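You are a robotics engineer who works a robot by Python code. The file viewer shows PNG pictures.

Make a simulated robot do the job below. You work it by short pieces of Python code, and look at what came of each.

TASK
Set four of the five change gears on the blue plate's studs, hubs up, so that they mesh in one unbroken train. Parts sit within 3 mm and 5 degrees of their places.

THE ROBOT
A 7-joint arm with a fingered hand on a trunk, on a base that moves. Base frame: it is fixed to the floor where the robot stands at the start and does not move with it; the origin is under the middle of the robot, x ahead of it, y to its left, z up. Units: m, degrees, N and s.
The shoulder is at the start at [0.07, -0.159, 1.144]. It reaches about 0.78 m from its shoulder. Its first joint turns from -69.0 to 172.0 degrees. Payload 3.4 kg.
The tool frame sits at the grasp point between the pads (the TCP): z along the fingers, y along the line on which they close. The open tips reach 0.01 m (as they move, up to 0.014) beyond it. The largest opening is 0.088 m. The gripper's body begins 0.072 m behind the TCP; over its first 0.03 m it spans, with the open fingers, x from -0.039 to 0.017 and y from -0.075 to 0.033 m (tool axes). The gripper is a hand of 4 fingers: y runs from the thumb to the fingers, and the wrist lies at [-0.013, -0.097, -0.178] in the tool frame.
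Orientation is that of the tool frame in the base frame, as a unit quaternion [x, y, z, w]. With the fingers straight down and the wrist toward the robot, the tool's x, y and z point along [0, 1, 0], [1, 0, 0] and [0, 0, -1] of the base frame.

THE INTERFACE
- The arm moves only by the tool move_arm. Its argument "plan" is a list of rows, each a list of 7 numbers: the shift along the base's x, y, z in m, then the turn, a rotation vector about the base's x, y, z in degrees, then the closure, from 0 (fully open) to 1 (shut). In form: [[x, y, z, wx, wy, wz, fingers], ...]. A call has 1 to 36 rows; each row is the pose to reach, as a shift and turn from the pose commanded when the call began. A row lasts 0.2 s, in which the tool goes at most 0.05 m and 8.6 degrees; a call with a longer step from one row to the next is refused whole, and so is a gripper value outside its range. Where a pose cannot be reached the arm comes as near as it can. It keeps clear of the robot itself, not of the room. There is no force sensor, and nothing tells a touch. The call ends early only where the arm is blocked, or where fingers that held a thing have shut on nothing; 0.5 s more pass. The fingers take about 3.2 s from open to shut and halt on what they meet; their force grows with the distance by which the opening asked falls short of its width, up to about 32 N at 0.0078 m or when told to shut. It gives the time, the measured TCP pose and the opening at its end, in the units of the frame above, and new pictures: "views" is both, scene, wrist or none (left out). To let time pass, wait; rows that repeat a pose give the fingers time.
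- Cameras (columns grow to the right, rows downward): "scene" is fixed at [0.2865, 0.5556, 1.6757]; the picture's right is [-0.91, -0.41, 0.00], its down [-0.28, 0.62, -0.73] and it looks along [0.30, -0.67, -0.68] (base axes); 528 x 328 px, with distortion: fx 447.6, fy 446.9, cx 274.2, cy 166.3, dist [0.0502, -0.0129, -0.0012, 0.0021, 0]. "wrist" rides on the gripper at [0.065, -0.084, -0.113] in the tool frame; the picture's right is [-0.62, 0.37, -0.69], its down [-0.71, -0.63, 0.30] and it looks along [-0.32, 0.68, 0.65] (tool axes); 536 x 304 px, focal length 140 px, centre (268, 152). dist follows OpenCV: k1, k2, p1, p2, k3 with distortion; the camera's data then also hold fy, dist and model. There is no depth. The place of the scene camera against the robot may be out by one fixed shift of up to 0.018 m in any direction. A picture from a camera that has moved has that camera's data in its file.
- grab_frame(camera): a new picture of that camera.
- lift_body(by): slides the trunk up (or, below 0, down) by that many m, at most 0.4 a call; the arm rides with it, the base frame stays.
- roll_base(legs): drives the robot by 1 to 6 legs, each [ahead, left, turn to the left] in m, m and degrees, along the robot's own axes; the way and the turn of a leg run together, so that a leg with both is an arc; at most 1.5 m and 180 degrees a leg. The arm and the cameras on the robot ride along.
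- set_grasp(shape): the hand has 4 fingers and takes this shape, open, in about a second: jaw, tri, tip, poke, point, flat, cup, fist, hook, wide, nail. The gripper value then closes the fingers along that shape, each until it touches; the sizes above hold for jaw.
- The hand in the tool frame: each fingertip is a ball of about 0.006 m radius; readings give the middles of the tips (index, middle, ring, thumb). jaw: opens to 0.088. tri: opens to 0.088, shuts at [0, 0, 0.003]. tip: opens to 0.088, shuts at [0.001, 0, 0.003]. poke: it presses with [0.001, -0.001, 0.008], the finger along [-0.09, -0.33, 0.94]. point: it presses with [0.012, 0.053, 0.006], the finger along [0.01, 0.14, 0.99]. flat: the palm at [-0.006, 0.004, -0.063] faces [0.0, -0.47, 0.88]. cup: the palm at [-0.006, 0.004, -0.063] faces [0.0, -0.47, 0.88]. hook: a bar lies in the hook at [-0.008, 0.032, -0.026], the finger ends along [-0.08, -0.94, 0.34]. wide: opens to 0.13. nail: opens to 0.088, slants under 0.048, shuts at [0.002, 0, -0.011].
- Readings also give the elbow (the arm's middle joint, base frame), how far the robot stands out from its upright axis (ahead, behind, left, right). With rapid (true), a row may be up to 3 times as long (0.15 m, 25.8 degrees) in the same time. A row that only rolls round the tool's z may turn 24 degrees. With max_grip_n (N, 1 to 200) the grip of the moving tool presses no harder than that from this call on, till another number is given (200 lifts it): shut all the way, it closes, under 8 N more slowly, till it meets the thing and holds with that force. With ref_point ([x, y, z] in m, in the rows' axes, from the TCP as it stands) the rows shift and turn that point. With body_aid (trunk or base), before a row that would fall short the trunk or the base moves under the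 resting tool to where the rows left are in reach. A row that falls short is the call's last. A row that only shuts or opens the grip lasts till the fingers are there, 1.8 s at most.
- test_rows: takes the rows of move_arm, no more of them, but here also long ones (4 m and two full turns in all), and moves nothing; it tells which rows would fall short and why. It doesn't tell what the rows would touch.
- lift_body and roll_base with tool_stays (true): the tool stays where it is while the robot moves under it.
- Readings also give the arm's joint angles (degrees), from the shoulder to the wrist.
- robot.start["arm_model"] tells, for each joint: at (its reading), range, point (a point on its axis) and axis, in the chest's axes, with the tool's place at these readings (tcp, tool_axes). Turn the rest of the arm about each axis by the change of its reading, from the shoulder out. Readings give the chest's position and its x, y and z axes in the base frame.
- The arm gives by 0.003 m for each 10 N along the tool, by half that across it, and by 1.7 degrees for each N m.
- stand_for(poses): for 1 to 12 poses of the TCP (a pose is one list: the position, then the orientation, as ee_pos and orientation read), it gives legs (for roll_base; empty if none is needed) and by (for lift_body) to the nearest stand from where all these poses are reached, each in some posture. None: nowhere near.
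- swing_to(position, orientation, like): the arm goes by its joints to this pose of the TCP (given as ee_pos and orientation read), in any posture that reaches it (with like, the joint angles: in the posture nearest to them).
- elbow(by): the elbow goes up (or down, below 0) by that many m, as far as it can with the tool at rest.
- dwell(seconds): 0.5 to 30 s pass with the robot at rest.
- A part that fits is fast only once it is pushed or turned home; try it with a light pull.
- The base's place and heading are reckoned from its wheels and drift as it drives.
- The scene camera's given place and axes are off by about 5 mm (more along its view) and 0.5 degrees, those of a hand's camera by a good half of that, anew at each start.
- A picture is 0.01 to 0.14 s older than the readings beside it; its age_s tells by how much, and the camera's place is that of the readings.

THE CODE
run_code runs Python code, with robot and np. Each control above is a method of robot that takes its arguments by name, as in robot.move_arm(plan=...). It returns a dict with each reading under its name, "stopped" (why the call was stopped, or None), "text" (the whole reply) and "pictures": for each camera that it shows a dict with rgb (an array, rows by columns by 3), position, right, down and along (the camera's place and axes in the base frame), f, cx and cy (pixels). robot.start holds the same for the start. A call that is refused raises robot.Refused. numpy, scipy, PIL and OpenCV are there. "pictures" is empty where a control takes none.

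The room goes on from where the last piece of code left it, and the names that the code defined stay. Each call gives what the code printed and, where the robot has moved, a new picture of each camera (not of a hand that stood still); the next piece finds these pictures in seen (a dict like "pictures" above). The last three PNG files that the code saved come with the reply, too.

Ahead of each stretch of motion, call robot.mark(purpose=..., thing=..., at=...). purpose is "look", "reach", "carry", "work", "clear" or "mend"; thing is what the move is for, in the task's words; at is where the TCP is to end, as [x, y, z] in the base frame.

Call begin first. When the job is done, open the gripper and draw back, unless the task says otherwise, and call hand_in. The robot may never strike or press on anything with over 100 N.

Request:
begin()

```text
The code runs in /workdir/runs/start0.
t: 0.0
ee_pos: [0.2859, -0.4255, 1.2009]
orientation: [0.707, 0.707, 0.001, 0.0]
width: 0.0876
shape: jaw
fingertips: [[0.005, 0.0483, 0.0017], [-0.0088, 0.0497, 0.0024], [-0.0229, 0.0499, -0.0006], [0.0001, -0.0498, 0.0001]]
joint angles: [169.6, -6.9, -76.3, 107.8, 50.2, -72.8, -89.4]
elbow: [0.1283, -0.1524, 1.4187]
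trunk travel left (down, up): [-0.766, 0.074]
robot x, y, heading: [0.0001, -0.0, -0.2]
stands out: [0.35, 0.225, 0.222, 0.475]
chest position: [0.0001, -0.0013, 1.1428]
chest axes: [[1.0, 0.0, 0.0001], [0.0, 1.0, 0.0013], [-0.0001, -0.0013, 1.0]]
at 0 s; pictures: scene, wrist
```

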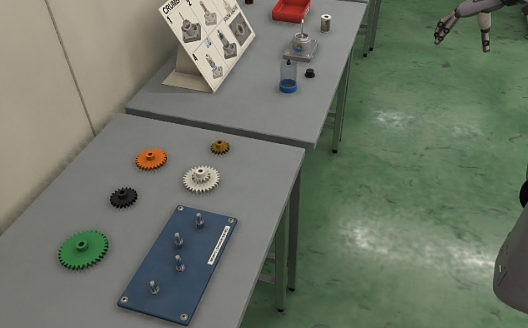

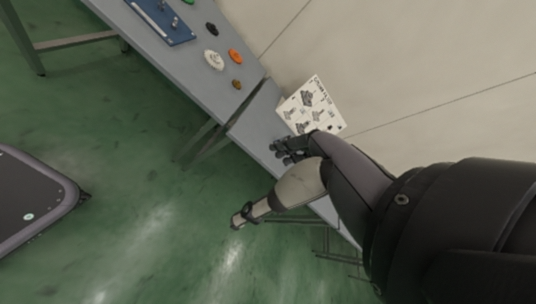

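```python
from PIL import Image
import cv2
s=robot.start
print(s.keys())
for k,v in s.items():
    if k not in('pictures',): print(k,v)
for c,p in s['pictures'].items():
    print(c,{k:v for k,v in p.items() if k!='rgb'})
im=s['pictures']['scene']['rgb']
Image.fromarray(im[120:328,30:290]).resize((1300,1040),Image.BICUBIC).save('a.png')
Image.fromarray(s['pictures']['wrist']['rgb']).resize((1608,912),Image.BICUBIC).save('b.png')
```

```text
dict_keys(['stopped', 'text', 't', 'ee_pos', 'orientation', 'width', 'shape', 'fingertips', 'joint angles', 'elbow', 'trunk travel left (down, up)', 'robot x, y, heading', 'stands out', 'chest position', 'chest axes', 'pictures', 'arm_model'])
stopped None
text t: 0.0
ee_pos: [0.2859, -0.4255, 1.2009]
orientation: [0.707, 0.707, 0.001, 0.0]
width: 0.0876
shape: jaw
fingertips: [[0.005, 0.0483, 0.0017], [-0.0088, 0.0497, 0.0024], [-0.0229, 0.0499, -0.0006], [0.0001, -0.0498, 0.0001]]
joint angles: [169.6, -6.9, -76.3, 107.8, 50.2, -72.8, -89.4]
elbow: [0.1283, -0.1524, 1.4187]
trunk travel left (down, up): [-0.766, 0.074]
robot x, y, heading: [0.0001, -0.0, -0.2]
stands out: [0.35, 0.225, 0.222, 0.475]
chest position: [0.0001, -0.0013, 1.1428]
chest axes: [[1.0, 0.0, 0.0001], [0.0, 1.0, 0.0013], [-0.0001, -0.0013, 1.0]]
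t 0.0
ee_pos [0.2859, -0.4255, 1.2009]
orientation [0.707, 0.707, 0.001, 0.0]
width 0.0876
shape jaw
fingertips [[0.005, 0.0483, 0.0017], [-0.0088, 0.0497, 0.0024], [-0.0229, 0.0499, -0.0006], [0.0001, -0.0498, 0.0001]]
joint angles [169.6, -6.9, -76.3, 107.8, 50.2, -72.8, -89.4]
elbow [0.1283, -0.1524, 1.4187]
trunk travel left (down, up) [-0.766, 0.074]
robot x, y, heading [0.0001, -0.0, -0.2]
stands out [0.35, 0.225, 0.222, 0.475]
chest position [0.0001, -0.0013, 1.1428]
chest axes [[1.0, 0.0, 0.0001], [0.0, 1.0, 0.0013], [-0.0001, -0.0013, 1.0]]
arm_model {'at': [169.6, -6.85, -76.32, 107.76, 50.23, -72.76, -89.36], 'range': [[-66.0, 170.0], [-23.0, 147.0], [-147.0, 147.0], [2.0, 144.0], [-164.0, 164.0], [-115.0, 115.0], [-172.0, 172.0]], 'point': [[0.0701, -0.0907, 0.0004], [0.0701, -0.1573, 0.0005], [0.0851, -0.1472, 0.0824], [0.1275, -0.1512, 0.2757], [0.152, -0.2457, 0.2814], [0.1892, -0.4356, 0.236], [0.2222, -0.4356, 0.192]], 'axis': [[0.0, -1.0, 0.0013], [0.9836, -0.0002, -0.1805], [0.1792, 0.1205, 0.9764], [0.9506, 0.2346, -0.2035], [0.1868, -0.9554, -0.2288], [-0.7988, -0.0121, -0.6015], [0.6015, -0.0012, -0.7988]], 'slides': [False, False, False, False, False, False, False], 'tcp': [0.286, -0.4232, 0.0581], 'tool_axes': [[0.0, 1.0, -0.0015], [1.0, 0.0, -0.0003], [-0.0003, -0.0015, -1.0]]}
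scene {'position': array([0.2865, 0.5556, 1.6757]), 'right': array([-0.9131, -0.4077,  0.    ]), 'down': array([-0.2776,  0.6217, -0.7324]), 'along': array([ 0.2986, -0.6688, -0.6809]), 'f': 447.6, 'cx': 274.2, 'cy': 166.3, 'fy': 446.9, 'dist': array([ 0.0502, -0.0129, -0.0012,  0.0021,  0.    ]), 'model': 'radial', 'age_s': 0.126}
wrist {'position': array([ 0.2035, -0.3601,  1.3133]), 'right': array([ 0.3684, -0.6213,  0.6916]), 'down': array([-0.63  , -0.7139, -0.3057]), 'along': array([ 0.6836, -0.3231, -0.6544]), 'f': 139.9, 'cx': 268.0, 'cy': 152.0, 'age_s': 0.116}
at 0 s; pictures: a.png, b.png
```

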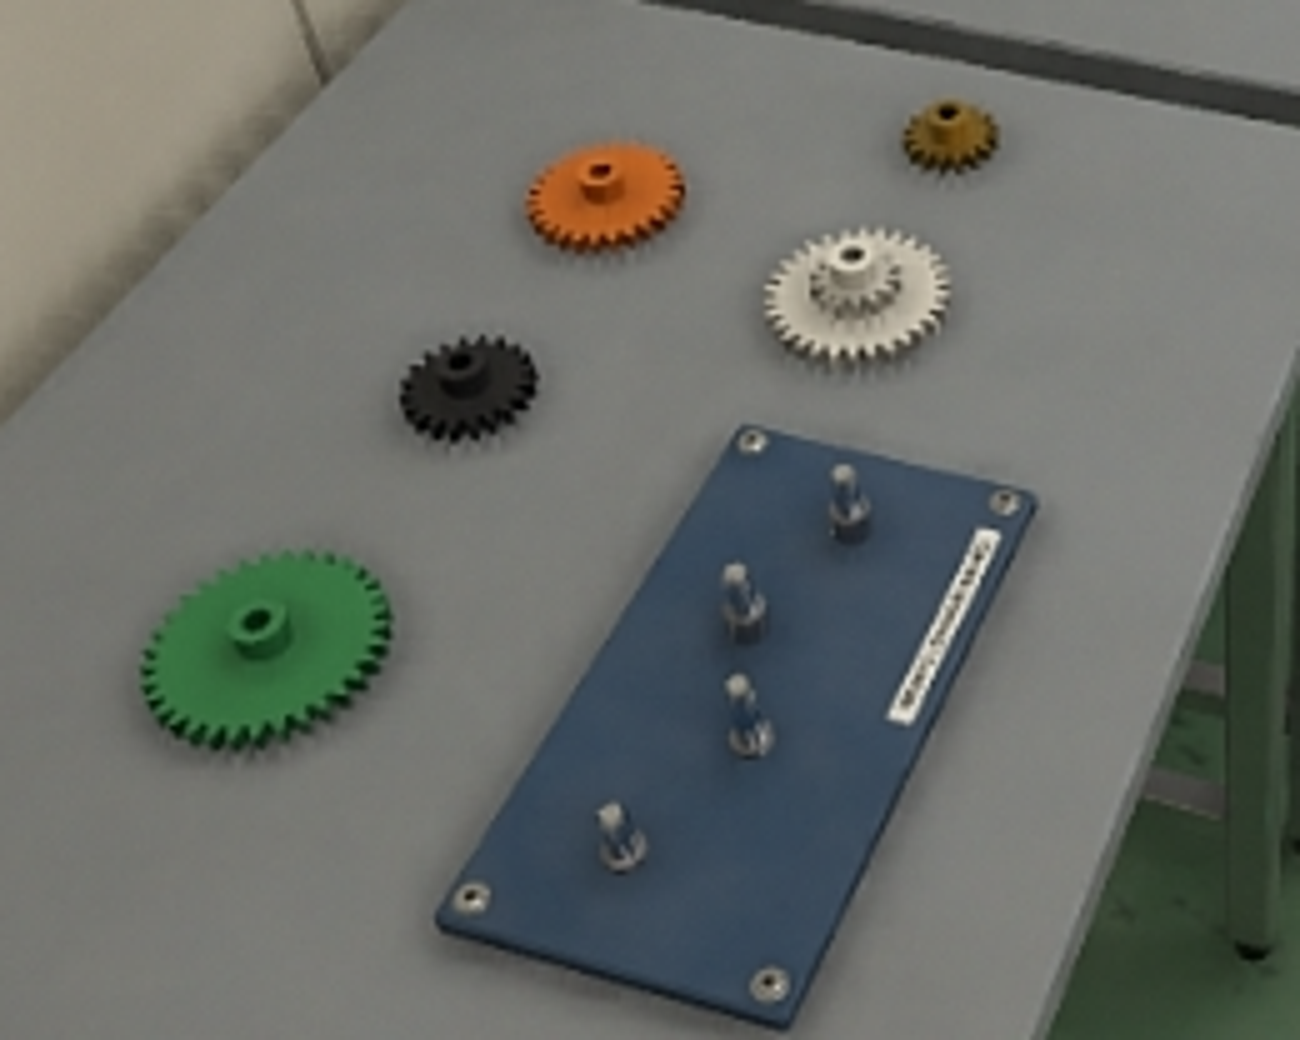

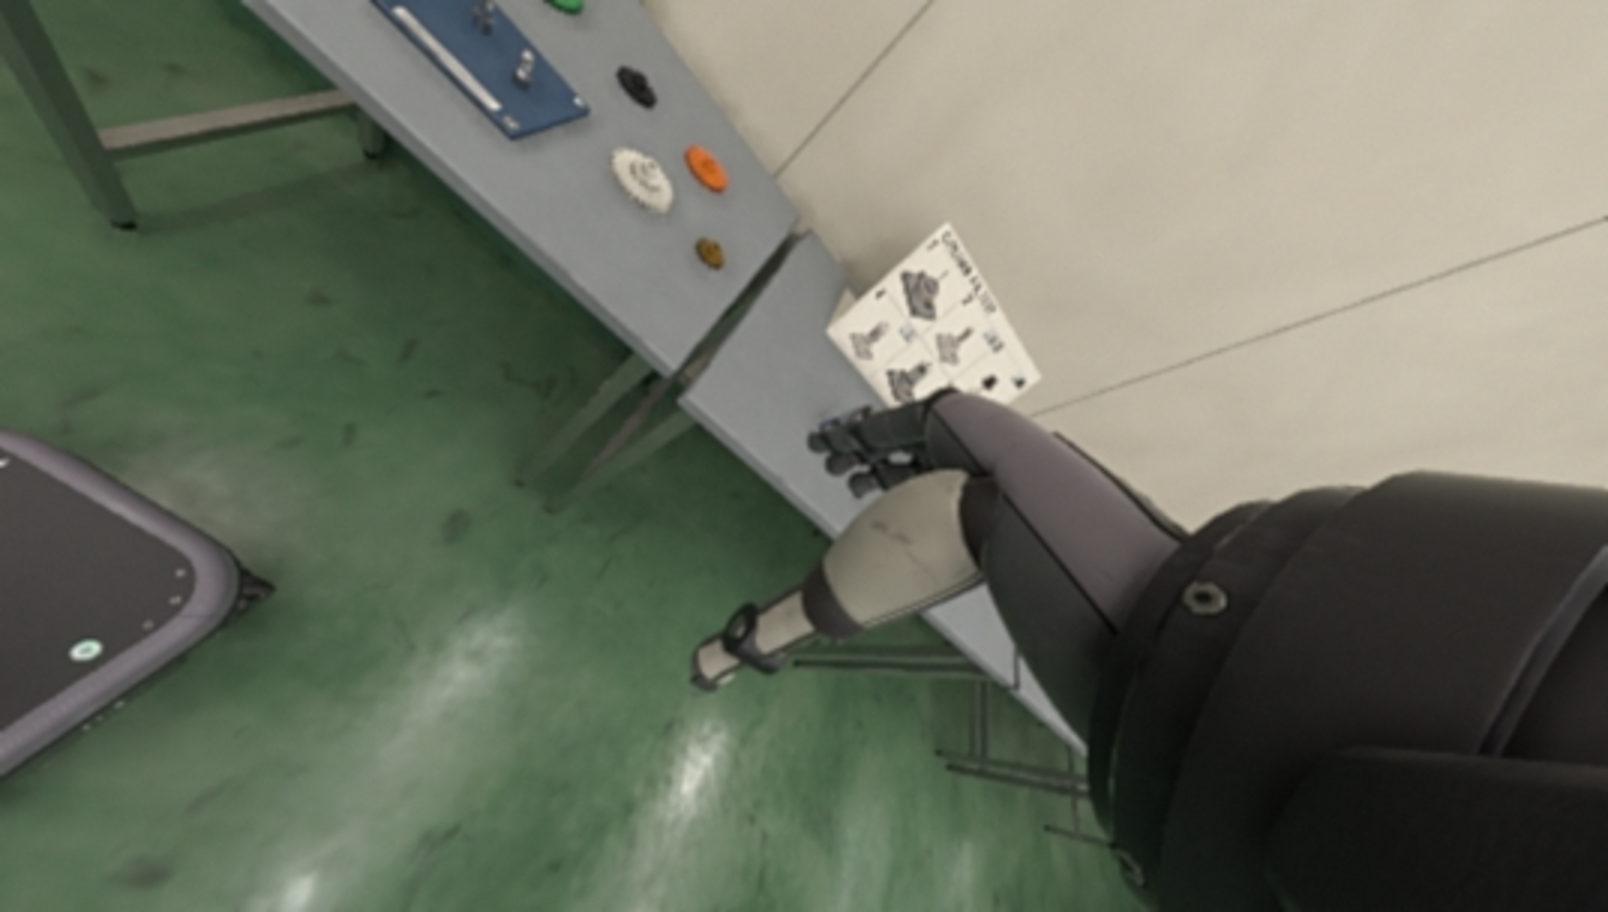

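```python
def avg(cam,n=12):
    ims=[];p=None
    for i in range(n):
        r=robot.grab_frame(camera=cam); p=r['pictures'][cam]; ims.append(p['rgb'].astype(float))
    q=dict(p); q['rgb']=np.mean(ims,0); q['std']=np.std(ims,0).mean(); q['r']={k:v for k,v in r.items() if k!='pictures'}
    return q
S0=avg('scene',24); W0=avg('wrist',24)
print(S0['std'],W0['std'],S0['r'])
def crop(p,x0,y0,x1,y1,k,name,gamma=1.0):
    im=p['rgb'] if isinstance(p,dict) else p
    a=np.clip(im[y0:y1,x0:x1],0,255).astype(np.float32)
    a=255*(a/255)**gamma
    a=cv2.resize(a,None,fx=k,fy=k,interpolation=cv2.INTER_LANCZOS4)
    Image.fromarray(np.clip(a,0,255).astype(np.uint8)).save(name)
crop(S0,110,195,245,328,9,'a.png')
crop(S0,100,130,240,215,10,'b.png')
crop(S0,50,220,120,280,14,'c.png')
```

```text
0.7413451675699645 4.58494682498014 {'stopped': None, 'text': 'taken', 'taken': ''}
at 0 s; pictures: a.png, b.png, c.png
```

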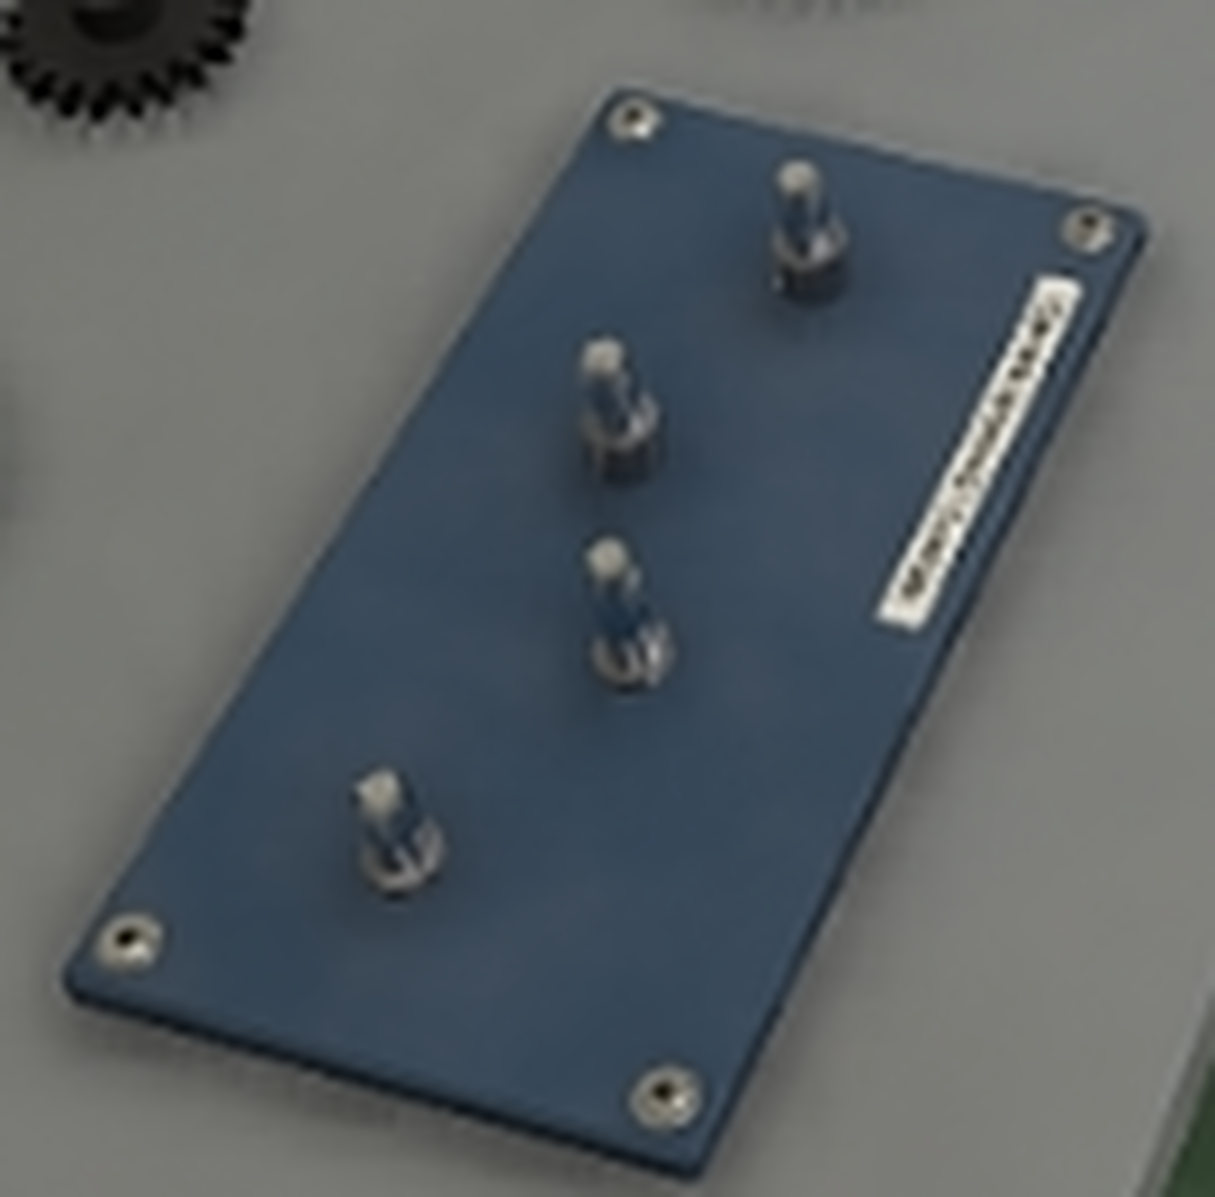

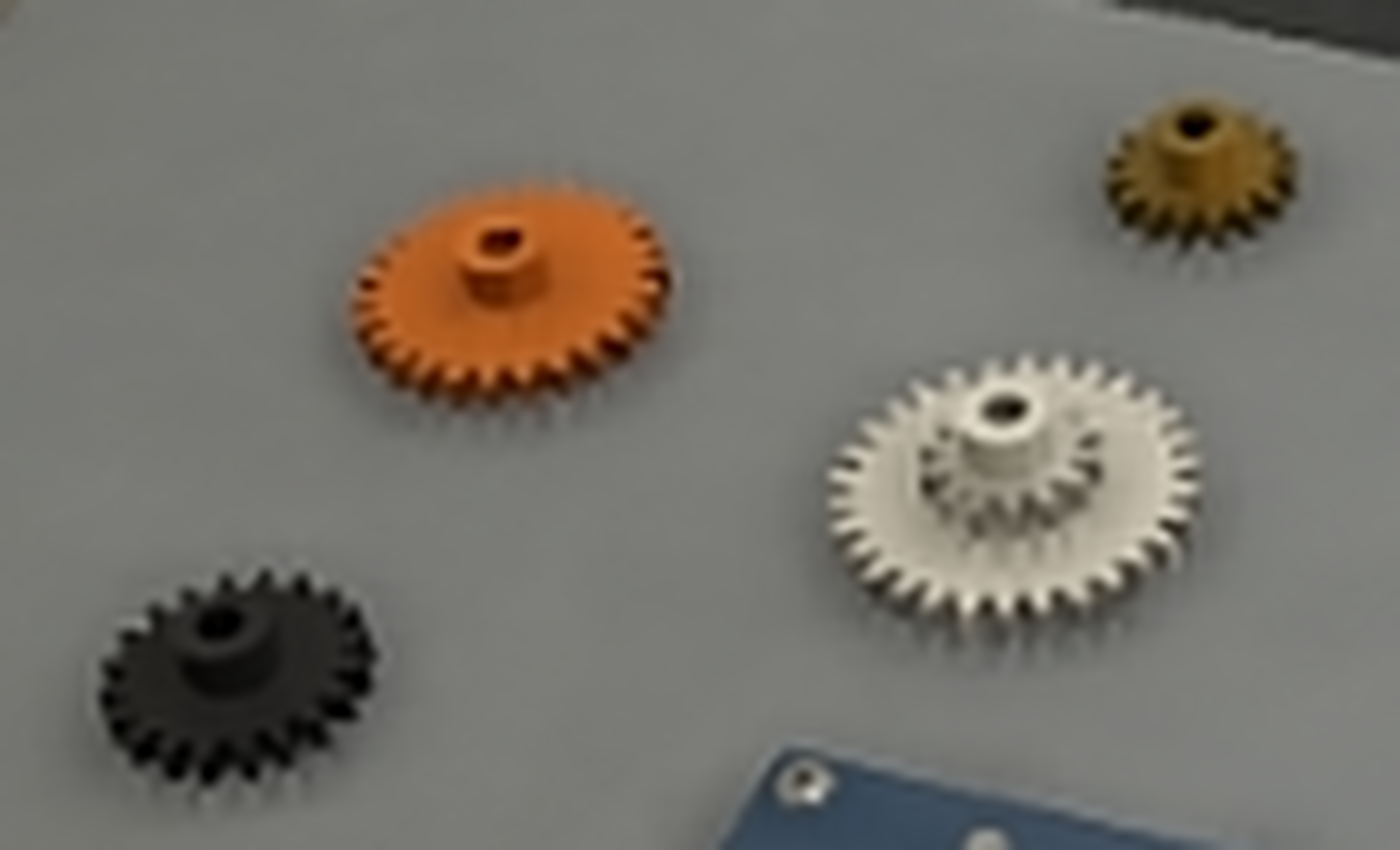

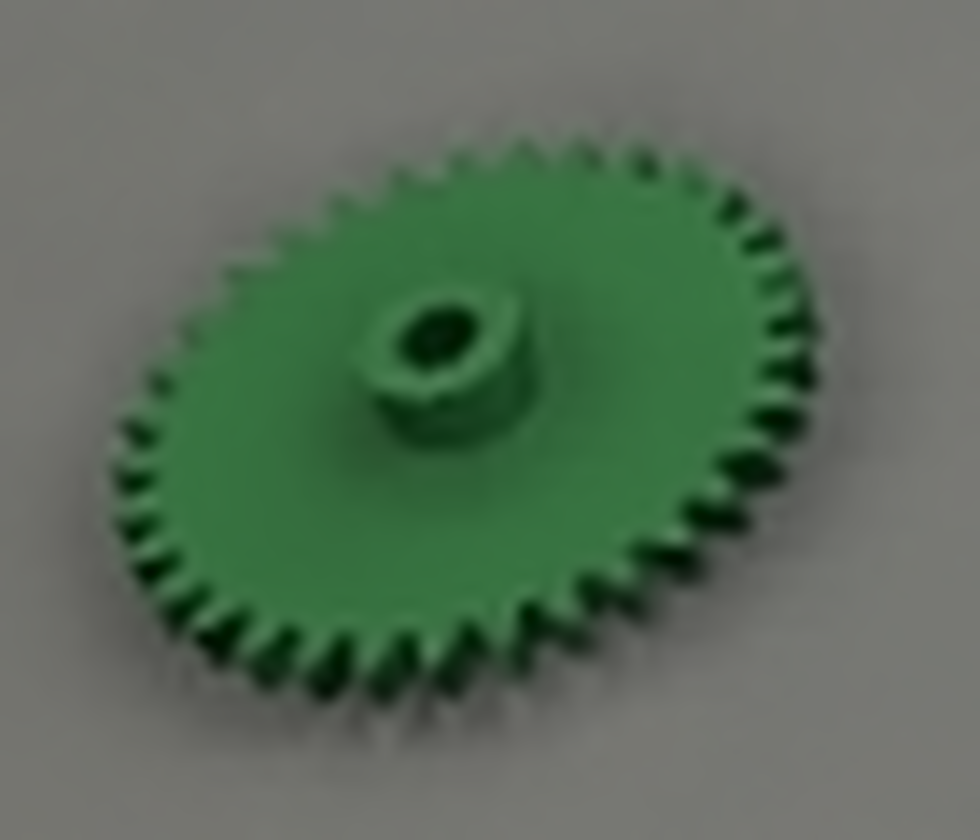

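```python
def Kd(p):
    K=np.array([[p['f'],0,p['cx']],[0,p.get('fy',p['f']),p['cy']],[0,0,1.]])
    return K,np.array(p.get('dist',np.zeros(5)),float)
def Rm(p):
    R=np.array([p['right'],p['down'],p['along']],float)
    U,_,Vt=np.linalg.svd(R); return U@Vt
def ray(p,uv):
    K,d=Kd(p)
    n=cv2.undistortPoints(np.array(uv,float).reshape(-1,1,2),K,d).reshape(-1,2)
    v=np.c_[n,np.ones(len(n))]@Rm(p)
    v/=np.linalg.norm(v,axis=1)[:,None]
    return v[0] if np.ndim(uv)==1 else v
def proj(p,X):
    K,d=Kd(p); X=np.array(X,float)
    c=(X.reshape(-1,3)-p['position'])@Rm(p).T
    x=c[:,0]/c[:,2];y=c[:,1]/c[:,2];r2=x*x+y*y
    k=1+d[0]*r2+d[1]*r2**2+d[4]*r2**3
    xd=x*k+2*d[2]*x*y+d[3]*(r2+2*x*x); yd=y*k+d[2]*(r2+2*y*y)+2*d[3]*x*y
    uv=np.c_[K[0,0]*xd+K[0,2],K[1,1]*yd+K[1,2]]
    return uv.reshape(X.shape[:-1]+(2,))
def onz(p,uv,z):
    v=ray(p,uv); o=np.array(p['position'])
    return o+v*((z-o[2])/v[...,2])[...,None]
def tri(obs):
    A=np.zeros((3,3));b=np.zeros(3)
    for p,uv in obs:
        v=ray(p,uv);M=np.eye(3)-np.outer(v,v);A+=M;b+=M@p['position']
    X=np.linalg.solve(A,b)
    return X,[np.round(proj(p,X)-uv,1) for p,uv in obs]
def cp(x0,y0,k,u,v): return np.array([x0+(u+.5)/k-.5,y0+(v+.5)/k-.5])
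np.set_printoptions(precision=4,suppress=True,linewidth=150)
crop(W0,120,0,280,110,9,'a.png')
```

```text
at 0 s; pictures: a.png
```

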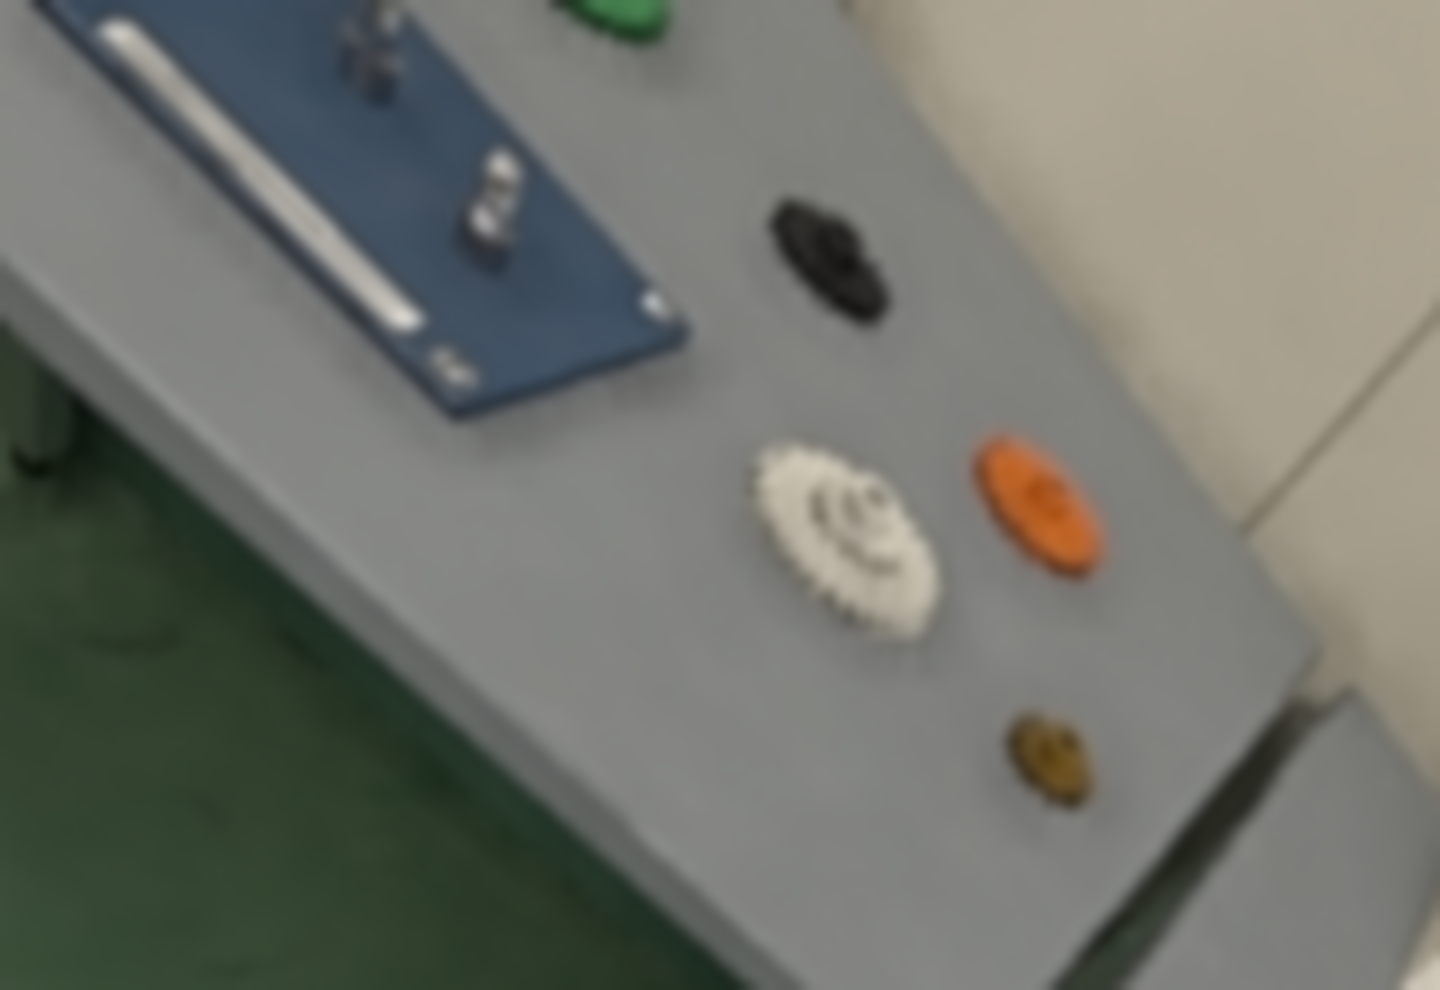

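```python
A=lambda u,v:cp(110,195,9,u,v); B=lambda u,v:cp(100,130,10,u,v); C=lambda u,v:cp(50,220,14,u,v); Wc=lambda u,v:cp(120,0,9,u,v)
pairs={'screwFR':(A(633,120),Wc(657,305)),'screwNR':(A(1088,228),Wc(452,368)),'stud1top':(A(797,178),Wc(503,163)),
'white':(B(1015,485),Wc(848,538)),'orange':(B(510,285),Wc(1040,505)),'brass':(B(1202,175),Wc(1050,760)),'black':(B(238,675),Wc(829,262)),'whitehub':(B(1005,410),Wc(876,494))}
for k,(a,b) in pairs.items(): print(k,*tri([(S0,a),(W0,b)]))
```

```text
screwFR [ 0.7852 -0.0073  0.8737] [array([-0.2, -0.3]), array([-0.2,  0.1])]
screwNR [ 0.6582 -0.0246  0.8724] [array([-0.3, -0.4]), array([-0.3,  0.1])]
stud1top [0.7141 0.0189 0.9118] [array([-0.3, -0.5]), array([-0.4,  0.1])]
white [ 0.794  -0.1193  0.8693] [array([-0. , -0.1]), array([-0.,  0.])]
orange [ 0.9573 -0.1301  0.8697] [array([-0., -0.]), array([-0.,  0.])]
brass [ 0.8119 -0.249   0.8675] [array([-0.1, -0.2]), array([-0.1,  0. ])]
black [0.9358 0.014  0.8671] [array([-0.1, -0.3]), array([-0.2,  0.1])]
whitehub [ 0.794  -0.1194  0.8973] [array([-0.2, -0.5]), array([-0.3,  0.1])]
at 0 s; pictures: none, as the robot has not moved
```

```python
tops=[A(797,178),A(603,356),A(608,556),A(380,788)]
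for z in (0.905,0.91):
    P=np.array([onz(S0,t,z) for t in tops]); print(P, np.linalg.norm(np.diff(P,axis=0),axis=1))
print('collar', onz(S0,A(632,655),0.874),onz(S0,A(402,858),0.874),onz(S0,A(810,240),0.886),onz(S0,A(620,418),0.886))
scr=[A(633,120),A(1088,228),A(665,1097),A(130,940)]
print([onz(S0,t,0.872) for t in scr])
def rect(p,c,z,half,res=0.00025):
    n=int(2*half/res); g=(np.arange(n)-n/2+.5)*res
    # picture: up = +x, left = +y
    X=c[0]-g[:,None]+0*g[None,:]; Y=c[1]-g[None,:]+0*g[:,None]
    uv=proj(p,np.stack([X,Y,0*X+z],-1)).astype(np.float32)
    return np.clip(cv2.remap(p['rgb'].astype(np.float32),uv[...,0],uv[...,1],cv2.INTER_CUBIC),0,255).astype(np.uint8)
G={'white':B(1015,485),'orange':B(510,285),'brass':B(1202,172),'black':B(238,670),'green':C(460,410)}
ims=[]
for k,uv in G.items():
    c=onz(S0,uv,0.869); print(k,c); ims.append(rect(S0,c,0.869,0.06))
Image.fromarray(np.vstack([np.hstack(ims[:3]),np.hstack(ims[3:]+[ims[0]*0])])).save('a.png')
Image.fromarray(rect(S0,[0.8,0],0.86,0.5,0.001)).save('b.png')
```

```text
[[0.7166 0.0151 0.905 ]
 [0.7298 0.0828 0.905 ]
 [0.6964 0.1316 0.905 ]
 [0.708  0.2036 0.905 ]] [0.069  0.0591 0.0729]
[[0.7139 0.0186 0.91  ]
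 [0.7269 0.0858 0.91  ]
 [0.6938 0.1344 0.91  ]
 [0.7053 0.2059 0.91  ]] [0.0685 0.0587 0.0724]
collar [0.6923 0.136  0.874 ] [0.7098 0.2024 0.874 ] [0.7134 0.0183 0.886 ] [0.7264 0.0856 0.886 ]
[array([ 0.7855, -0.0079,  0.872 ]), array([ 0.6572, -0.024 ,  0.872 ]), array([0.6253, 0.2269, 0.872 ]), array([0.7536, 0.2425, 0.872 ])]
white [ 0.794  -0.1194  0.869 ]
orange [ 0.9578 -0.1306  0.869 ]
brass [ 0.8109 -0.248   0.869 ]
black [0.9344 0.0146 0.869 ]
green [0.9161 0.1784 0.869 ]
at 0 s; pictures: a.png, b.png
```

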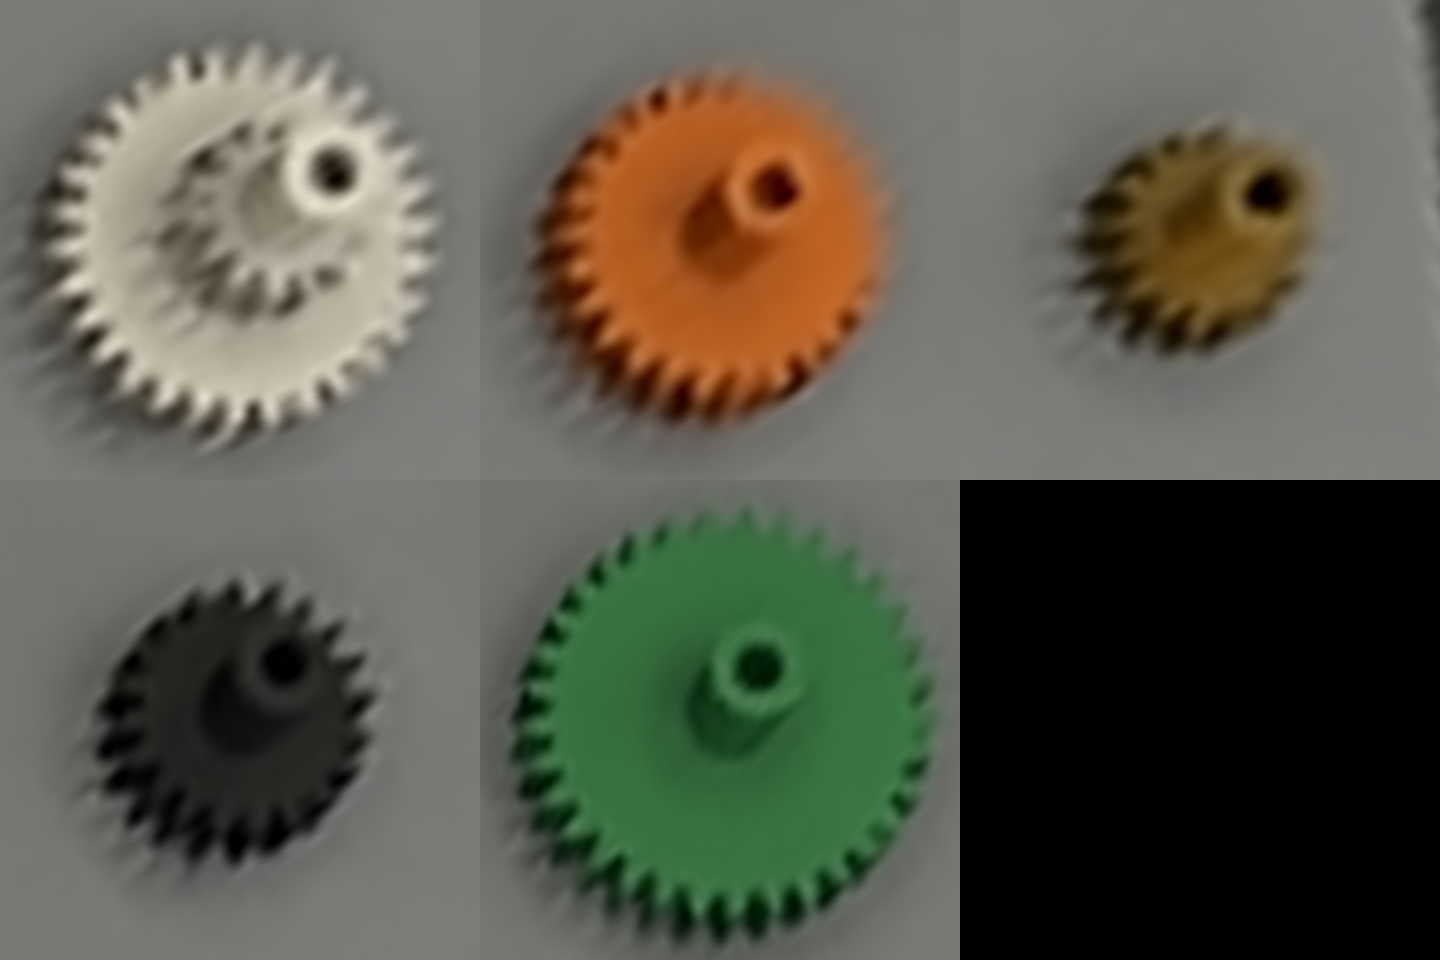

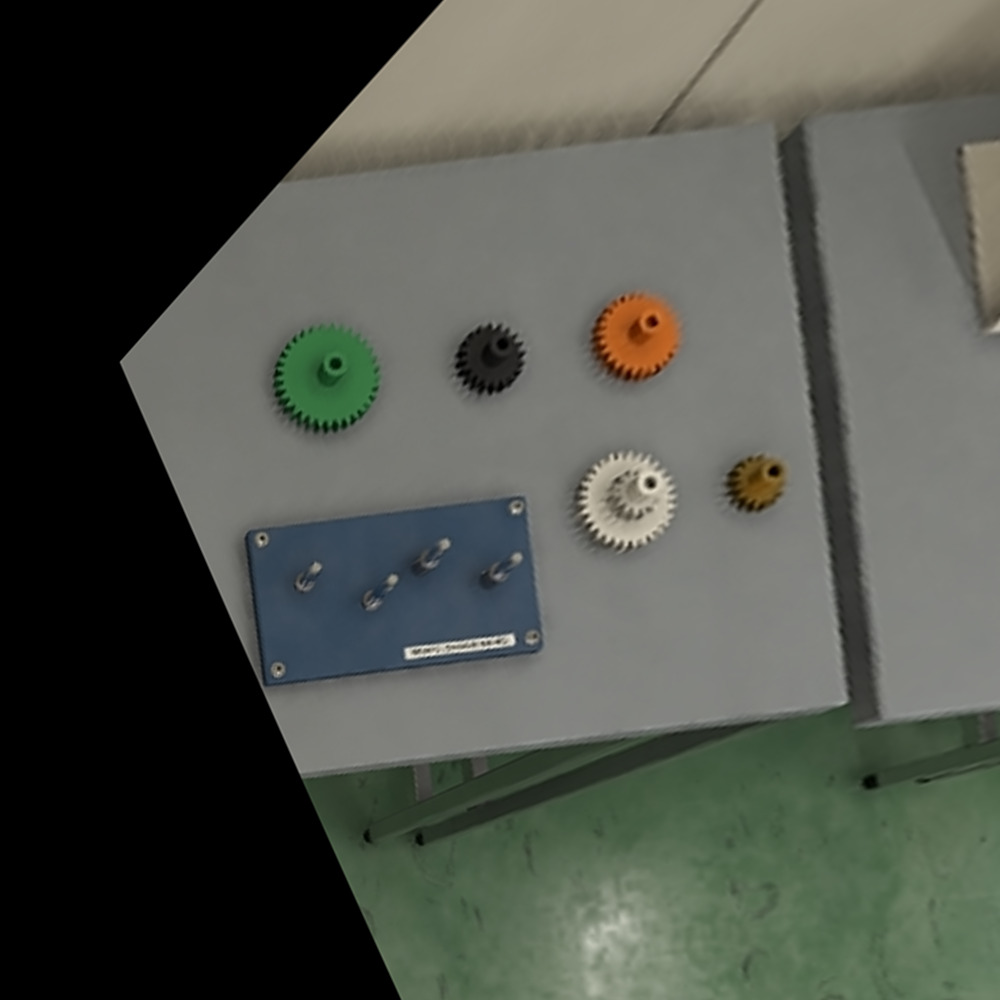

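```python
from scipy.ndimage import map_coordinates
from scipy.optimize import minimize, least_squares
def samp(p,X):
    uv=proj(p,X)
    return np.stack([map_coordinates(p['rgb'][...,c].astype(float),[uv[...,1],uv[...,0]],order=1,mode='nearest') for c in range(3)],-1)
th=np.arange(720)*2*np.pi/720
def ring(p,c,r,z): return samp(p,np.c_[c[0]+r*np.cos(th),c[1]+r*np.sin(th),z+0*th])
R0={'white':.046,'orange':.039,'brass':.024,'black':.031,'green':.05}
for k,uv in G.items():
    c=onz(S0,uv,0.869); best={}
    for dx in np.arange(-.003,.0031,.001):
      for dy in np.arange(-.003,.0031,.001):
        for dr in (-.001,0,.001):
            F=np.fft.rfft(ring(S0,c[:2]+[dx,dy],R0[k]+dr,0.869),axis=0)/360
            a=np.linalg.norm(np.abs(F),axis=1)
            for n in range(11,45):
                if a[n]>best.get(n,(0,))[0]: best[n]=(round(a[n],1),round(dx,4),round(dy,4),dr)
    print(k,sorted(best.items(),key=lambda t:-t[1][0])[:3])
c=onz(S0,G['white'],0.869);best={}
for z in np.arange(.875,.886,.001):
  for r in np.arange(.018,.025,.001):
    F=np.fft.rfft(ring(S0,c,r,z),axis=0)/360;a=np.linalg.norm(np.abs(F),axis=1)
    for n in range(10,22):
        if a[n]>best.get(n,(0,))[0]: best[n]=(round(a[n],1),round(z,4),round(r,4))
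print(sorted(best.items(),key=lambda t:-t[1][0])[:3])
```

```text
white [(30, (np.float64(54.7), np.float64(0.001), np.float64(-0.001), -0.001)), (31, (np.float64(41.1), np.float64(-0.001), np.float64(-0.003), 0)), (29, (np.float64(34.2), np.float64(0.001), np.float64(0.001), -0.001))]
orange [(26, (np.float64(24.3), np.float64(0.001), np.float64(-0.002), -0.001)), (25, (np.float64(23.4), np.float64(0.0), np.float64(0.0), -0.001)), (27, (np.float64(18.4), np.float64(0.003), np.float64(-0.001), 0.001))]
brass [(15, (np.float64(16.2), np.float64(0.002), np.float64(-0.002), 0)), (14, (np.float64(14.5), np.float64(0.0), np.float64(0.001), 0)), (16, (np.float64(13.5), np.float64(0.0), np.float64(-0.003), 0))]
black [(22, (np.float64(29.6), np.float64(-0.001), np.float64(0.002), 0.001)), (19, (np.float64(28.4), np.float64(0.002), np.float64(-0.001), -0.001)), (21, (np.float64(24.8), np.float64(0.001), np.float64(0.003), 0.001))]
green [(32, (np.float64(32.1), np.float64(0.001), np.float64(-0.002), -0.001)), (33, (np.float64(26.4), np.float64(0.002), np.float64(-0.003), -0.001)), (34, (np.float64(20.3), np.float64(0.003), np.float64(-0.003), -0.001))]
[(14, (np.float64(24.6), np.float64(0.881), np.float64(0.019))), (13, (np.float64(23.9), np.float64(0.88), np.float64(0.019))), (12, (np.float64(22.7), np.float64(0.878), np.float64(0.018)))]
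at 0 s; pictures: none, as the robot has not moved
```

```python
import time
from scipy.spatial.transform import Rotation as Rot
def gear_poly(N,m,ph):
    rp=m*N/2; ra=rp+m; rf=rp-1.25*m
    hw=[(rf,0.95*m),(rp,0.70*m),(ra,0.28*m)]
    pts=[]
    for r,w in hw: pts.append((r,-w))
    for r,w in hw[::-1]: pts.append((r,w))
    pts=np.array(pts); a=ph+np.arange(N)*2*np.pi/N
    x=np.cos(a)[:,None]*pts[:,0]-np.sin(a)[:,None]*pts[:,1]; y=np.sin(a)[:,None]*pts[:,0]+np.cos(a)[:,None]*pts[:,1]
    return np.c_[x.ravel(),y.ravel()]
def circ(r,n=32):
    a=np.arange(n)*2*np.pi/n; return np.c_[r*np.cos(a),r*np.sin(a)]
class Canvas:
    def __init__(s,p,box,ss=8):
        s.p=p;s.box=box;s.ss=ss;s.L=np.zeros(((box[3]-box[1])*ss,(box[2]-box[0])*ss),np.uint8)
    def px(s,X):
        uv=proj(s.p,X); return np.round(((uv-s.box[:2]+.5)*s.ss-.5)*16).astype(np.int32)
    def poly(s,X,lab): cv2.fillPoly(s.L,[s.px(X)],int(lab),shift=4)
    def prism(s,xy,z0,z1,c,R,top,side,xy1=None,nside=1):
        if xy1 is None: xy1=xy
        X0=np.c_[xy,np.full(len(xy),z0)]@R.T+c; X1=np.c_[xy1,np.full(len(xy),z1)]@R.T+c
        a=s.px(X0);b=s.px(X1);a2=np.roll(a,-1,0);b2=np.roll(b,-1,0)
        Q=np.stack([a,a2,b2,b],1)
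        for q in Q: cv2.fillConvexPoly(s.L,q,int(side),shift=4)
        cv2.fillPoly(s.L,[b],int(top),shift=4)
    def basis(s,n,sig):
        h=s.box[3]-s.box[1];w=s.box[2]-s.box[0];out=[]
        for i in range(n):
            m=cv2.resize((s.L==i).astype(np.float32),(2*w,2*h),interpolation=cv2.INTER_AREA)
            m=cv2.GaussianBlur(m,(0,0),2*sig,borderType=cv2.BORDER_REPLICATE)
            out.append(cv2.resize(m,(w,h),interpolation=cv2.INTER_AREA))
        return np.stack(out,-1)
def draw_gear(cv,g,c,R=np.eye(3),ph=0.,l0=0):
    # c: centre of underside
    c=np.array(c,float); t=g['t']; z=t
    cv.prism(gear_poly(g['N'],g['m'],ph),0,t,c,R,l0+1,l0+2)
    if g.get('N2'):
        z=g['t2']; cv.prism(gear_poly(g['N2'],g['m'],ph+g['ph2']),t,z,c,R,l0+6,l0+7)
    cv.prism(circ(g['rh']),z,g['H'],c,R,l0+4,l0+3)
    cv.poly(np.c_[circ(g['rb']),np.full(32,g['H'])]@R.T+c,l0+5)
def boxof(p,c,r,z0,z1,pad=3):
    X=np.vstack([np.c_[circ(r)+c[:2],np.full(32,z)] for z in (z0,z1)]);uv=proj(p,X)
    H,W=p['rgb'].shape[:2]
    return np.array([max(0,int(uv[:,0].min())-pad),max(0,int(uv[:,1].min())-pad),min(W,int(uv[:,0].max())+pad+2),min(H,int(uv[:,1].max())+pad+2)])
def linfit(cv,n,sig,mask=None,shadow=True,ret=False):
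    Bs=cv.basis(n,sig); b=cv.box; I=cv.p['rgb'][b[1]:b[3],b[0]:b[2]].astype(float)
    h,w=I.shape[:2]; yy,xx=np.mgrid[-1:1:h*1j,-1:1:w*1j]
    ex=[Bs[...,0]*xx,Bs[...,0]*yy]
    if shadow:
        sh=cv2.GaussianBlur(1-Bs[...,0],(0,0),3.0); ex+=[Bs[...,0]*sh,Bs[...,0]*sh*yy,Bs[...,0]*sh*xx]
    M=np.concatenate([Bs,np.stack(ex,-1)],-1).reshape(h*w,-1); Y=I.reshape(-1,3)
    wv=np.ones(h*w) if mask is None else mask.ravel().astype(float)
    Mw=M*wv[:,None]
    co=np.linalg.solve(Mw.T@Mw+1e-4*np.eye(M.shape[1]),Mw.T@(Y*wv[:,None]))
    if ret: return (M@co).reshape(h,w,3),I
    return ((M@co-Y)*wv[:,None]).ravel()
def gn(f,x0,step,it=10,hub=None):
    x=np.array(x0,float);step=np.array(step,float);r=f(x);lam=1e-3
    cost=(lambda r:np.mean(r**2)) if hub is None else (lambda r:np.mean(2*hub**2*(np.sqrt(1+(r/hub)**2)-1)))
    for i in range(it):
        J=np.stack([(f(x+np.eye(len(x))[j]*step)-f(x-np.eye(len(x))[j]*step))/2 for j in range(len(x))],1)
        w=np.ones(len(r)) if hub is None else 1/np.sqrt(1+(r/hub)**2)
        Hh=J.T@(J*w[:,None]);g=J.T@(r*w);ok=False
        for k in range(5):
            d=-np.linalg.solve(Hh+lam*np.diag(np.diag(Hh))+1e-9*np.eye(len(x)),g)
            for mult in (2,1):
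                r2=f(x+mult*d*step)
                if cost(r2)<cost(r): x=x+mult*d*step;r=r2;lam/=3;ok=True;break
            if ok:break
            lam=max(lam*8,.05)
        if not ok or np.abs(d).max()<.03:break
    return x,np.sqrt(cost(r))
ZT=0.859
cands={'white':[29,30,31],'orange':[25,26,27],'brass':[14,15,16,17],'black':[19,20,21,22],'green':[31,32,33,34]}
res={};t0=time.time()
for k,Ns in cands.items():
    c=onz(S0,G[k],0.869); box=boxof(S0,c,R0[k]+.005,ZT,ZT+.02)
    for N in Ns:
        def f(x,ret=False):
            g=dict(N=N,m=x[3],t=x[4],H=x[5],rh=x[6],rb=x[7])
            if k=='white': g.update(N2=14,t2=.022,ph2=0)
            cv=Canvas(S0,box);draw_gear(cv,g,[x[0],x[1],ZT],ph=x[2]);return linfit(cv,8,.5,ret=ret)
        x=np.array([c[0],c[1],0,(R0[k]+.002)*2/(N+2),.010,.038 if k=='white' else .026,.011,.0055])
        phs=np.arange(6)/6*2*np.pi/N; e=[np.mean(f(np.r_[x[:2],q,x[3:]])**2) for q in phs]; x[2]=phs[np.argmin(e)]
        x,e=gn(f,x,[4e-4,4e-4,.015,3e-5,5e-4,5e-4,4e-4,4e-4],6)
        res[k,N]=(x,e);print(k,N,round(e,2),x[:3],x[3:]*1000,round(time.time()-t0))
```

```text
white 29 13.94 [ 0.7938 -0.119   0.1019] [ 3.027   9.6708 37.2958 11.7683  5.6859] 0
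white 30 12.51 [ 0.7939 -0.1195  0.1655] [ 3.001  10.7926 36.7525 11.6687  5.5144] 1
white 31 13.89 [ 0.7938 -0.1198  0.0128] [ 2.9527 12.1325 36.5364 11.4899  5.6173] 1
orange 25 7.27 [ 0.9593 -0.1322  0.0217] [ 3.0355  8.2196 23.762  11.3696  5.7571] 1
orange 26 7.08 [ 0.9593 -0.1324  0.1059] [ 2.9367  9.3187 23.6458 11.7721  5.5842] 2
orange 27 7.96 [ 0.96   -0.1334  0.1845] [ 2.8592  9.0483 22.6173 12.0361  5.5188] 2
brass 14 8.42 [ 0.8129 -0.2502  0.0442] [ 3.1789  9.2468 24.7344 11.1784  5.6946] 2
brass 15 7.43 [ 0.8136 -0.2516  0.1644] [ 3.0469  8.1925 23.4732 11.4404  5.7609] 2
brass 16 6.94 [ 0.8139 -0.2521  0.2895] [ 2.9021  8.7469 23.0533 11.8516  5.5428] 2
brass 17 7.75 [ 0.8141 -0.2524  0.3911] [ 2.7497  9.2648 22.7574 11.8991  5.662 ] 3
black 19 7.94 [0.9364 0.0115 0.2276] [ 2.9733  8.5172 23.4782 12.2373  4.8651] 3
black 20 5.37 [0.9378 0.0123 0.0936] [ 2.9105  8.9309 22.8392 11.4672  5.6456] 3
black 21 7.87 [0.938  0.0106 0.1278] [ 2.7897  6.7922 21.5278 11.3169  5.6811] 3
black 22 7.07 [0.9393 0.0111 0.022 ] [ 2.7278  5.3877 20.903  10.9421  5.8836] 4
green 31 7.16 [ 0.917   0.1763 -0.0355] [ 3.0537  7.8067 25.3996 11.7146  5.8328] 4
green 32 6.35 [0.9182 0.1755 0.0459] [ 3.0087  7.7663 24.0224 11.8881  5.8244] 4
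green 33 5.68 [ 0.9188  0.175  -0.0726] [ 2.9486  8.8492 23.1905 12.3482  5.7153] 5
green 34 8.2 [0.9201 0.1743 0.0899] [ 2.7973  4.3461 21.4414 11.6376  5.8797] 5
at 0 s; pictures: none, as the robot has not moved
```

```python
am=robot.start['arm_model']
at=np.array(am['at']);rng=np.array(am['range']);pts=np.array(am['point']);axs=np.array(am['axis']);tcp0=np.array(am['tcp']);R0t=np.array(am['tool_axes']).T
def fk(q):
    R=np.eye(3);t=np.zeros(3);P=[]
    for i in range(7):
        P.append(R@pts[i]+t)
        Ri=Rot.from_rotvec(axs[i]/np.linalg.norm(axs[i])*np.radians(q[i]-at[i])).as_matrix()
        t=R@(pts[i]-Ri@pts[i])+t;R=R@Ri
    return R@tcp0+t,R@R0t,np.array(P)
RD=np.array([[0,1,0],[1,0,0],[0,0,-1.]]).T
def Ryaw(y): return Rot.from_euler('z',y,degrees=True).as_matrix()@RD
def quat(y): return Rot.from_matrix(Ryaw(y)).as_quat()
def ik(p,R,base,zc,q0=None):
    Rb=Rot.from_euler('z',base[2],degrees=True).as_matrix()
    pl=Rb.T@(np.array(p)-[base[0],base[1],zc]);Rl=Rb.T@R
    mid=rng.mean(1);half=(rng[:,1]-rng[:,0])/2
    def f(q):
        a,b,_=fk(q);return np.r_[(a-pl)*1000,Rot.from_matrix(b@Rl.T).as_rotvec()*200,((q-mid)/half)**3*2]
    r=least_squares(f,np.array([70,30,-40,80,50,-20,-40.]) if q0 is None else q0,bounds=(rng[:,0],rng[:,1]),max_nfev=60)
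    return r.x,np.linalg.norm(r.fun[:6]),Rb@fk(r.x)[2][3]+[base[0],base[1],zc]
print(np.linalg.norm(pts[3]-pts[1]),np.linalg.norm(pts[5]-pts[3]))
T={'white':[.794,-.119,.892],'brass':[.813,-.251,.88],'orange':[.959,-.132,.88],'black':[.937,.012,.88],'s1':[.714,.018,.905],'s2':[.727,.086,.905],'s3':[.693,.135,.905],'s4':[.71,.202,.895]}
for yaw in (0,30,45):
    print(yaw,robot.stand_for(poses=[list(v)+list(quat(yaw)) for v in T.values()])['text'])
for base,zc in (([.28,0,0],1.143),([.28,-.08,7],1.2),([.28,-.15,20],1.2)):
  for yaw in (30,45):
    print(base,zc,yaw)
    for k,v in T.items():
        q,e,el=ik(v,Ryaw(yaw),base,zc);print('  ',k,q.round(0),round(e,1),el.round(2))
crop(S0,410,0,528,80,10,'a.png'); crop(S0,0,0,528,328,3,'b.png')
```

```text
0.28118856662389385 0.2937113208577429
0 legs: [[0.3, 0.0, 0.0], [0.0, 0.0, 15.0]]
by: -0.1
30 legs: [[0.375, 0.0, 0.0]]
by: -0.2
45 legs: [[0.375, 0.0, 0.0]]
by: -0.2
[0.28, 0, 0] 1.143 30
   white [133.  25.  14. 110.  18.   4. -64.] 0.0 [ 0.56 -0.27  1.3 ]
   brass [132.  36.   2.  97.  32. -13. -92.] 0.0 [ 0.54 -0.32  1.27]
   orange [103.  19.  33.  52. -20. -27. -33.] 0.0 [ 0.62 -0.23  1.18]
   black [106.   3.  30.  58. -33. -20.  -4.] 0.0 [ 0.63 -0.16  1.2 ]
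   s1 [122.  27.  45. 125.  49.  39. -90.] 0.0 [ 0.58 -0.27  1.26]
   s2 [111.  19.  58. 115.  55.  47. -95.] 0.0 [ 0.61 -0.23  1.23]
   s3 [106.  12.  65. 114.  54.  56. -91.] 0.0 [ 0.62 -0.19  1.21]
   s4 [ 95.   2.  73.  98.  54.  61. -99.] 0.0 [ 0.63 -0.14  1.16]
[0.28, 0, 0] 1.143 45
   white [130.  32.  18. 105. -10.  -7. -54.] 0.0 [ 0.55 -0.3   1.28]
   brass [129.  40.   7.  90.  15. -25. -90.] 0.0 [ 0.54 -0.33  1.26]
   orange [ 96.  19.  41.  39. -14. -41. -56.] 0.0 [ 0.62 -0.23  1.15]
   black [100.   7.  41.  50. -27. -29. -32.] 0.0 [ 0.63 -0.17  1.17]
   s1 [ 127.   25.   37.  123.   51.   21. -102.] 0.0 [ 0.57 -0.26  1.28]
   s2 [ 117.   18.   50.  113.   60.   30. -109.] 0.0 [ 0.6  -0.22  1.25]
   s3 [ 110.   13.   60.  114.   57.   41. -104.] 0.0 [ 0.62 -0.2   1.23]
   s4 [  98.    4.   69.   98.   60.   48. -114.] 0.0 [ 0.63 -0.15  1.17]
[0.28, -0.08, 7] 1.2 30
   white [118.  32.  26. 110.  32.  21. -81.] 0.0 [ 0.61 -0.34  1.29]
   brass [ 121.    7.  -18.  103.  113.  -35. -142.] 0.0 [ 0.62 -0.24  1.32]
   orange [100.  16.  25.  55. -14. -16. -29.] 0.0 [ 0.65 -0.26  1.22]
   black [ 97.  -1.  29.  50. -46. -17.  13.] 0.0 [ 0.64 -0.18  1.21]
   s1 [108.  20.  49. 117.  41.  48. -79.] 0.0 [ 0.64 -0.27  1.26]
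   s2 [ 97.  13.  61. 104.  47.  54. -90.] 0.0 [ 0.65 -0.23  1.22]
   s3 [ 94.   4.  65. 101.  47.  60. -87.] 0.0 [ 0.65 -0.19  1.21]
   s4 [ 83.  -6.  74.  81.  47.  63. -99.] 0.0 [ 0.63 -0.14  1.16]
[0.28, -0.08, 7] 1.2 45
   white [120.  29.  20. 106.   3.   6. -62.] 0.0 [ 0.61 -0.32  1.3 ]
   brass [120.  50.  17.  97. -12.  -9. -67.] 0.0 [ 0.57 -0.41  1.27]
   orange [ 94.  18.  32.  45.  -5. -29. -56.] 0.1 [ 0.65 -0.27  1.2 ]
   black [ 91.   5.  43.  43. -37. -25. -22.] 0.0 [ 0.65 -0.2   1.19]
   s1 [110.  22.  45. 116.  40.  34. -92.] 0.0 [ 0.63 -0.28  1.27]
   s2 [ 102.   14.   55.  104.   50.   38. -102.] 0.0 [ 0.65 -0.24  1.24]
   s3 [  97.    7.   62.  101.   49.   47. -100.] 0.0 [ 0.65 -0.2   1.22]
   s4 [  87.   -3.   70.   82.   53.   49. -112.] 0.0 [ 0.64 -0.15  1.17]
[0.28, -0.15, 20] 1.2 30
   white [117.  44.  30. 115.  35.  33. -85.] 0.0 [ 0.65 -0.38  1.27]
   brass [ 120.    1.  -28.  112.  127.  -44. -142.] 0.0 [ 0.65 -0.21  1.32]
   orange [107.  20.  13.  67.  -1.  -7. -31.] 0.0 [ 0.68 -0.27  1.25]
   black [100.   6.  25.  56. -61. -16.  35.] 0.1 [ 0.67 -0.2   1.22]
   s1 [111.  20.  44. 116.  44.  50. -70.] 0.0 [ 0.67 -0.26  1.28]
   s2 [101.  14.  56. 101.  51.  54. -82.] 0.0 [ 0.67 -0.22  1.24]
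   s3 [ 93.   7.  65.  95.  50.  63. -84.] 0.0 [ 0.67 -0.19  1.2 ]
   s4 [ 82.  -3.  75.  73.  49.  64. -98.] 0.0 [ 0.64 -0.14  1.16]
[0.28, -0.15, 20] 1.2 45
   white [123.  36.  17. 112.  18.  15. -73.] 0.0 [ 0.65 -0.35  1.3 ]
   brass [ 121.    9.  -26.  107.  110.  -45. -146.] 0.0 [ 0.65 -0.24  1.32]
   orange [105.  20.   9.  60.  35. -20. -75.] 0.0 [ 0.68 -0.27  1.24]
   black [ 98.   8.  26.  51. -20. -17. -20.] 0.0 [ 0.67 -0.21  1.21]
   s1 [111.  25.  43. 116.  40.  39. -83.] 0.0 [ 0.67 -0.28  1.28]
   s2 [102.  17.  54. 101.  50.  42. -95.] 0.0 [ 0.68 -0.24  1.24]
   s3 [ 95.  11.  63.  97.  50.  51. -97.] 0.0 [ 0.67 -0.2   1.21]
   s4 [  85.   -0.   71.   75.   54.   52. -110.] 0.0 [ 0.65 -0.15  1.17]
at 0 s; pictures: scene, wrist, a.png, b.png
```

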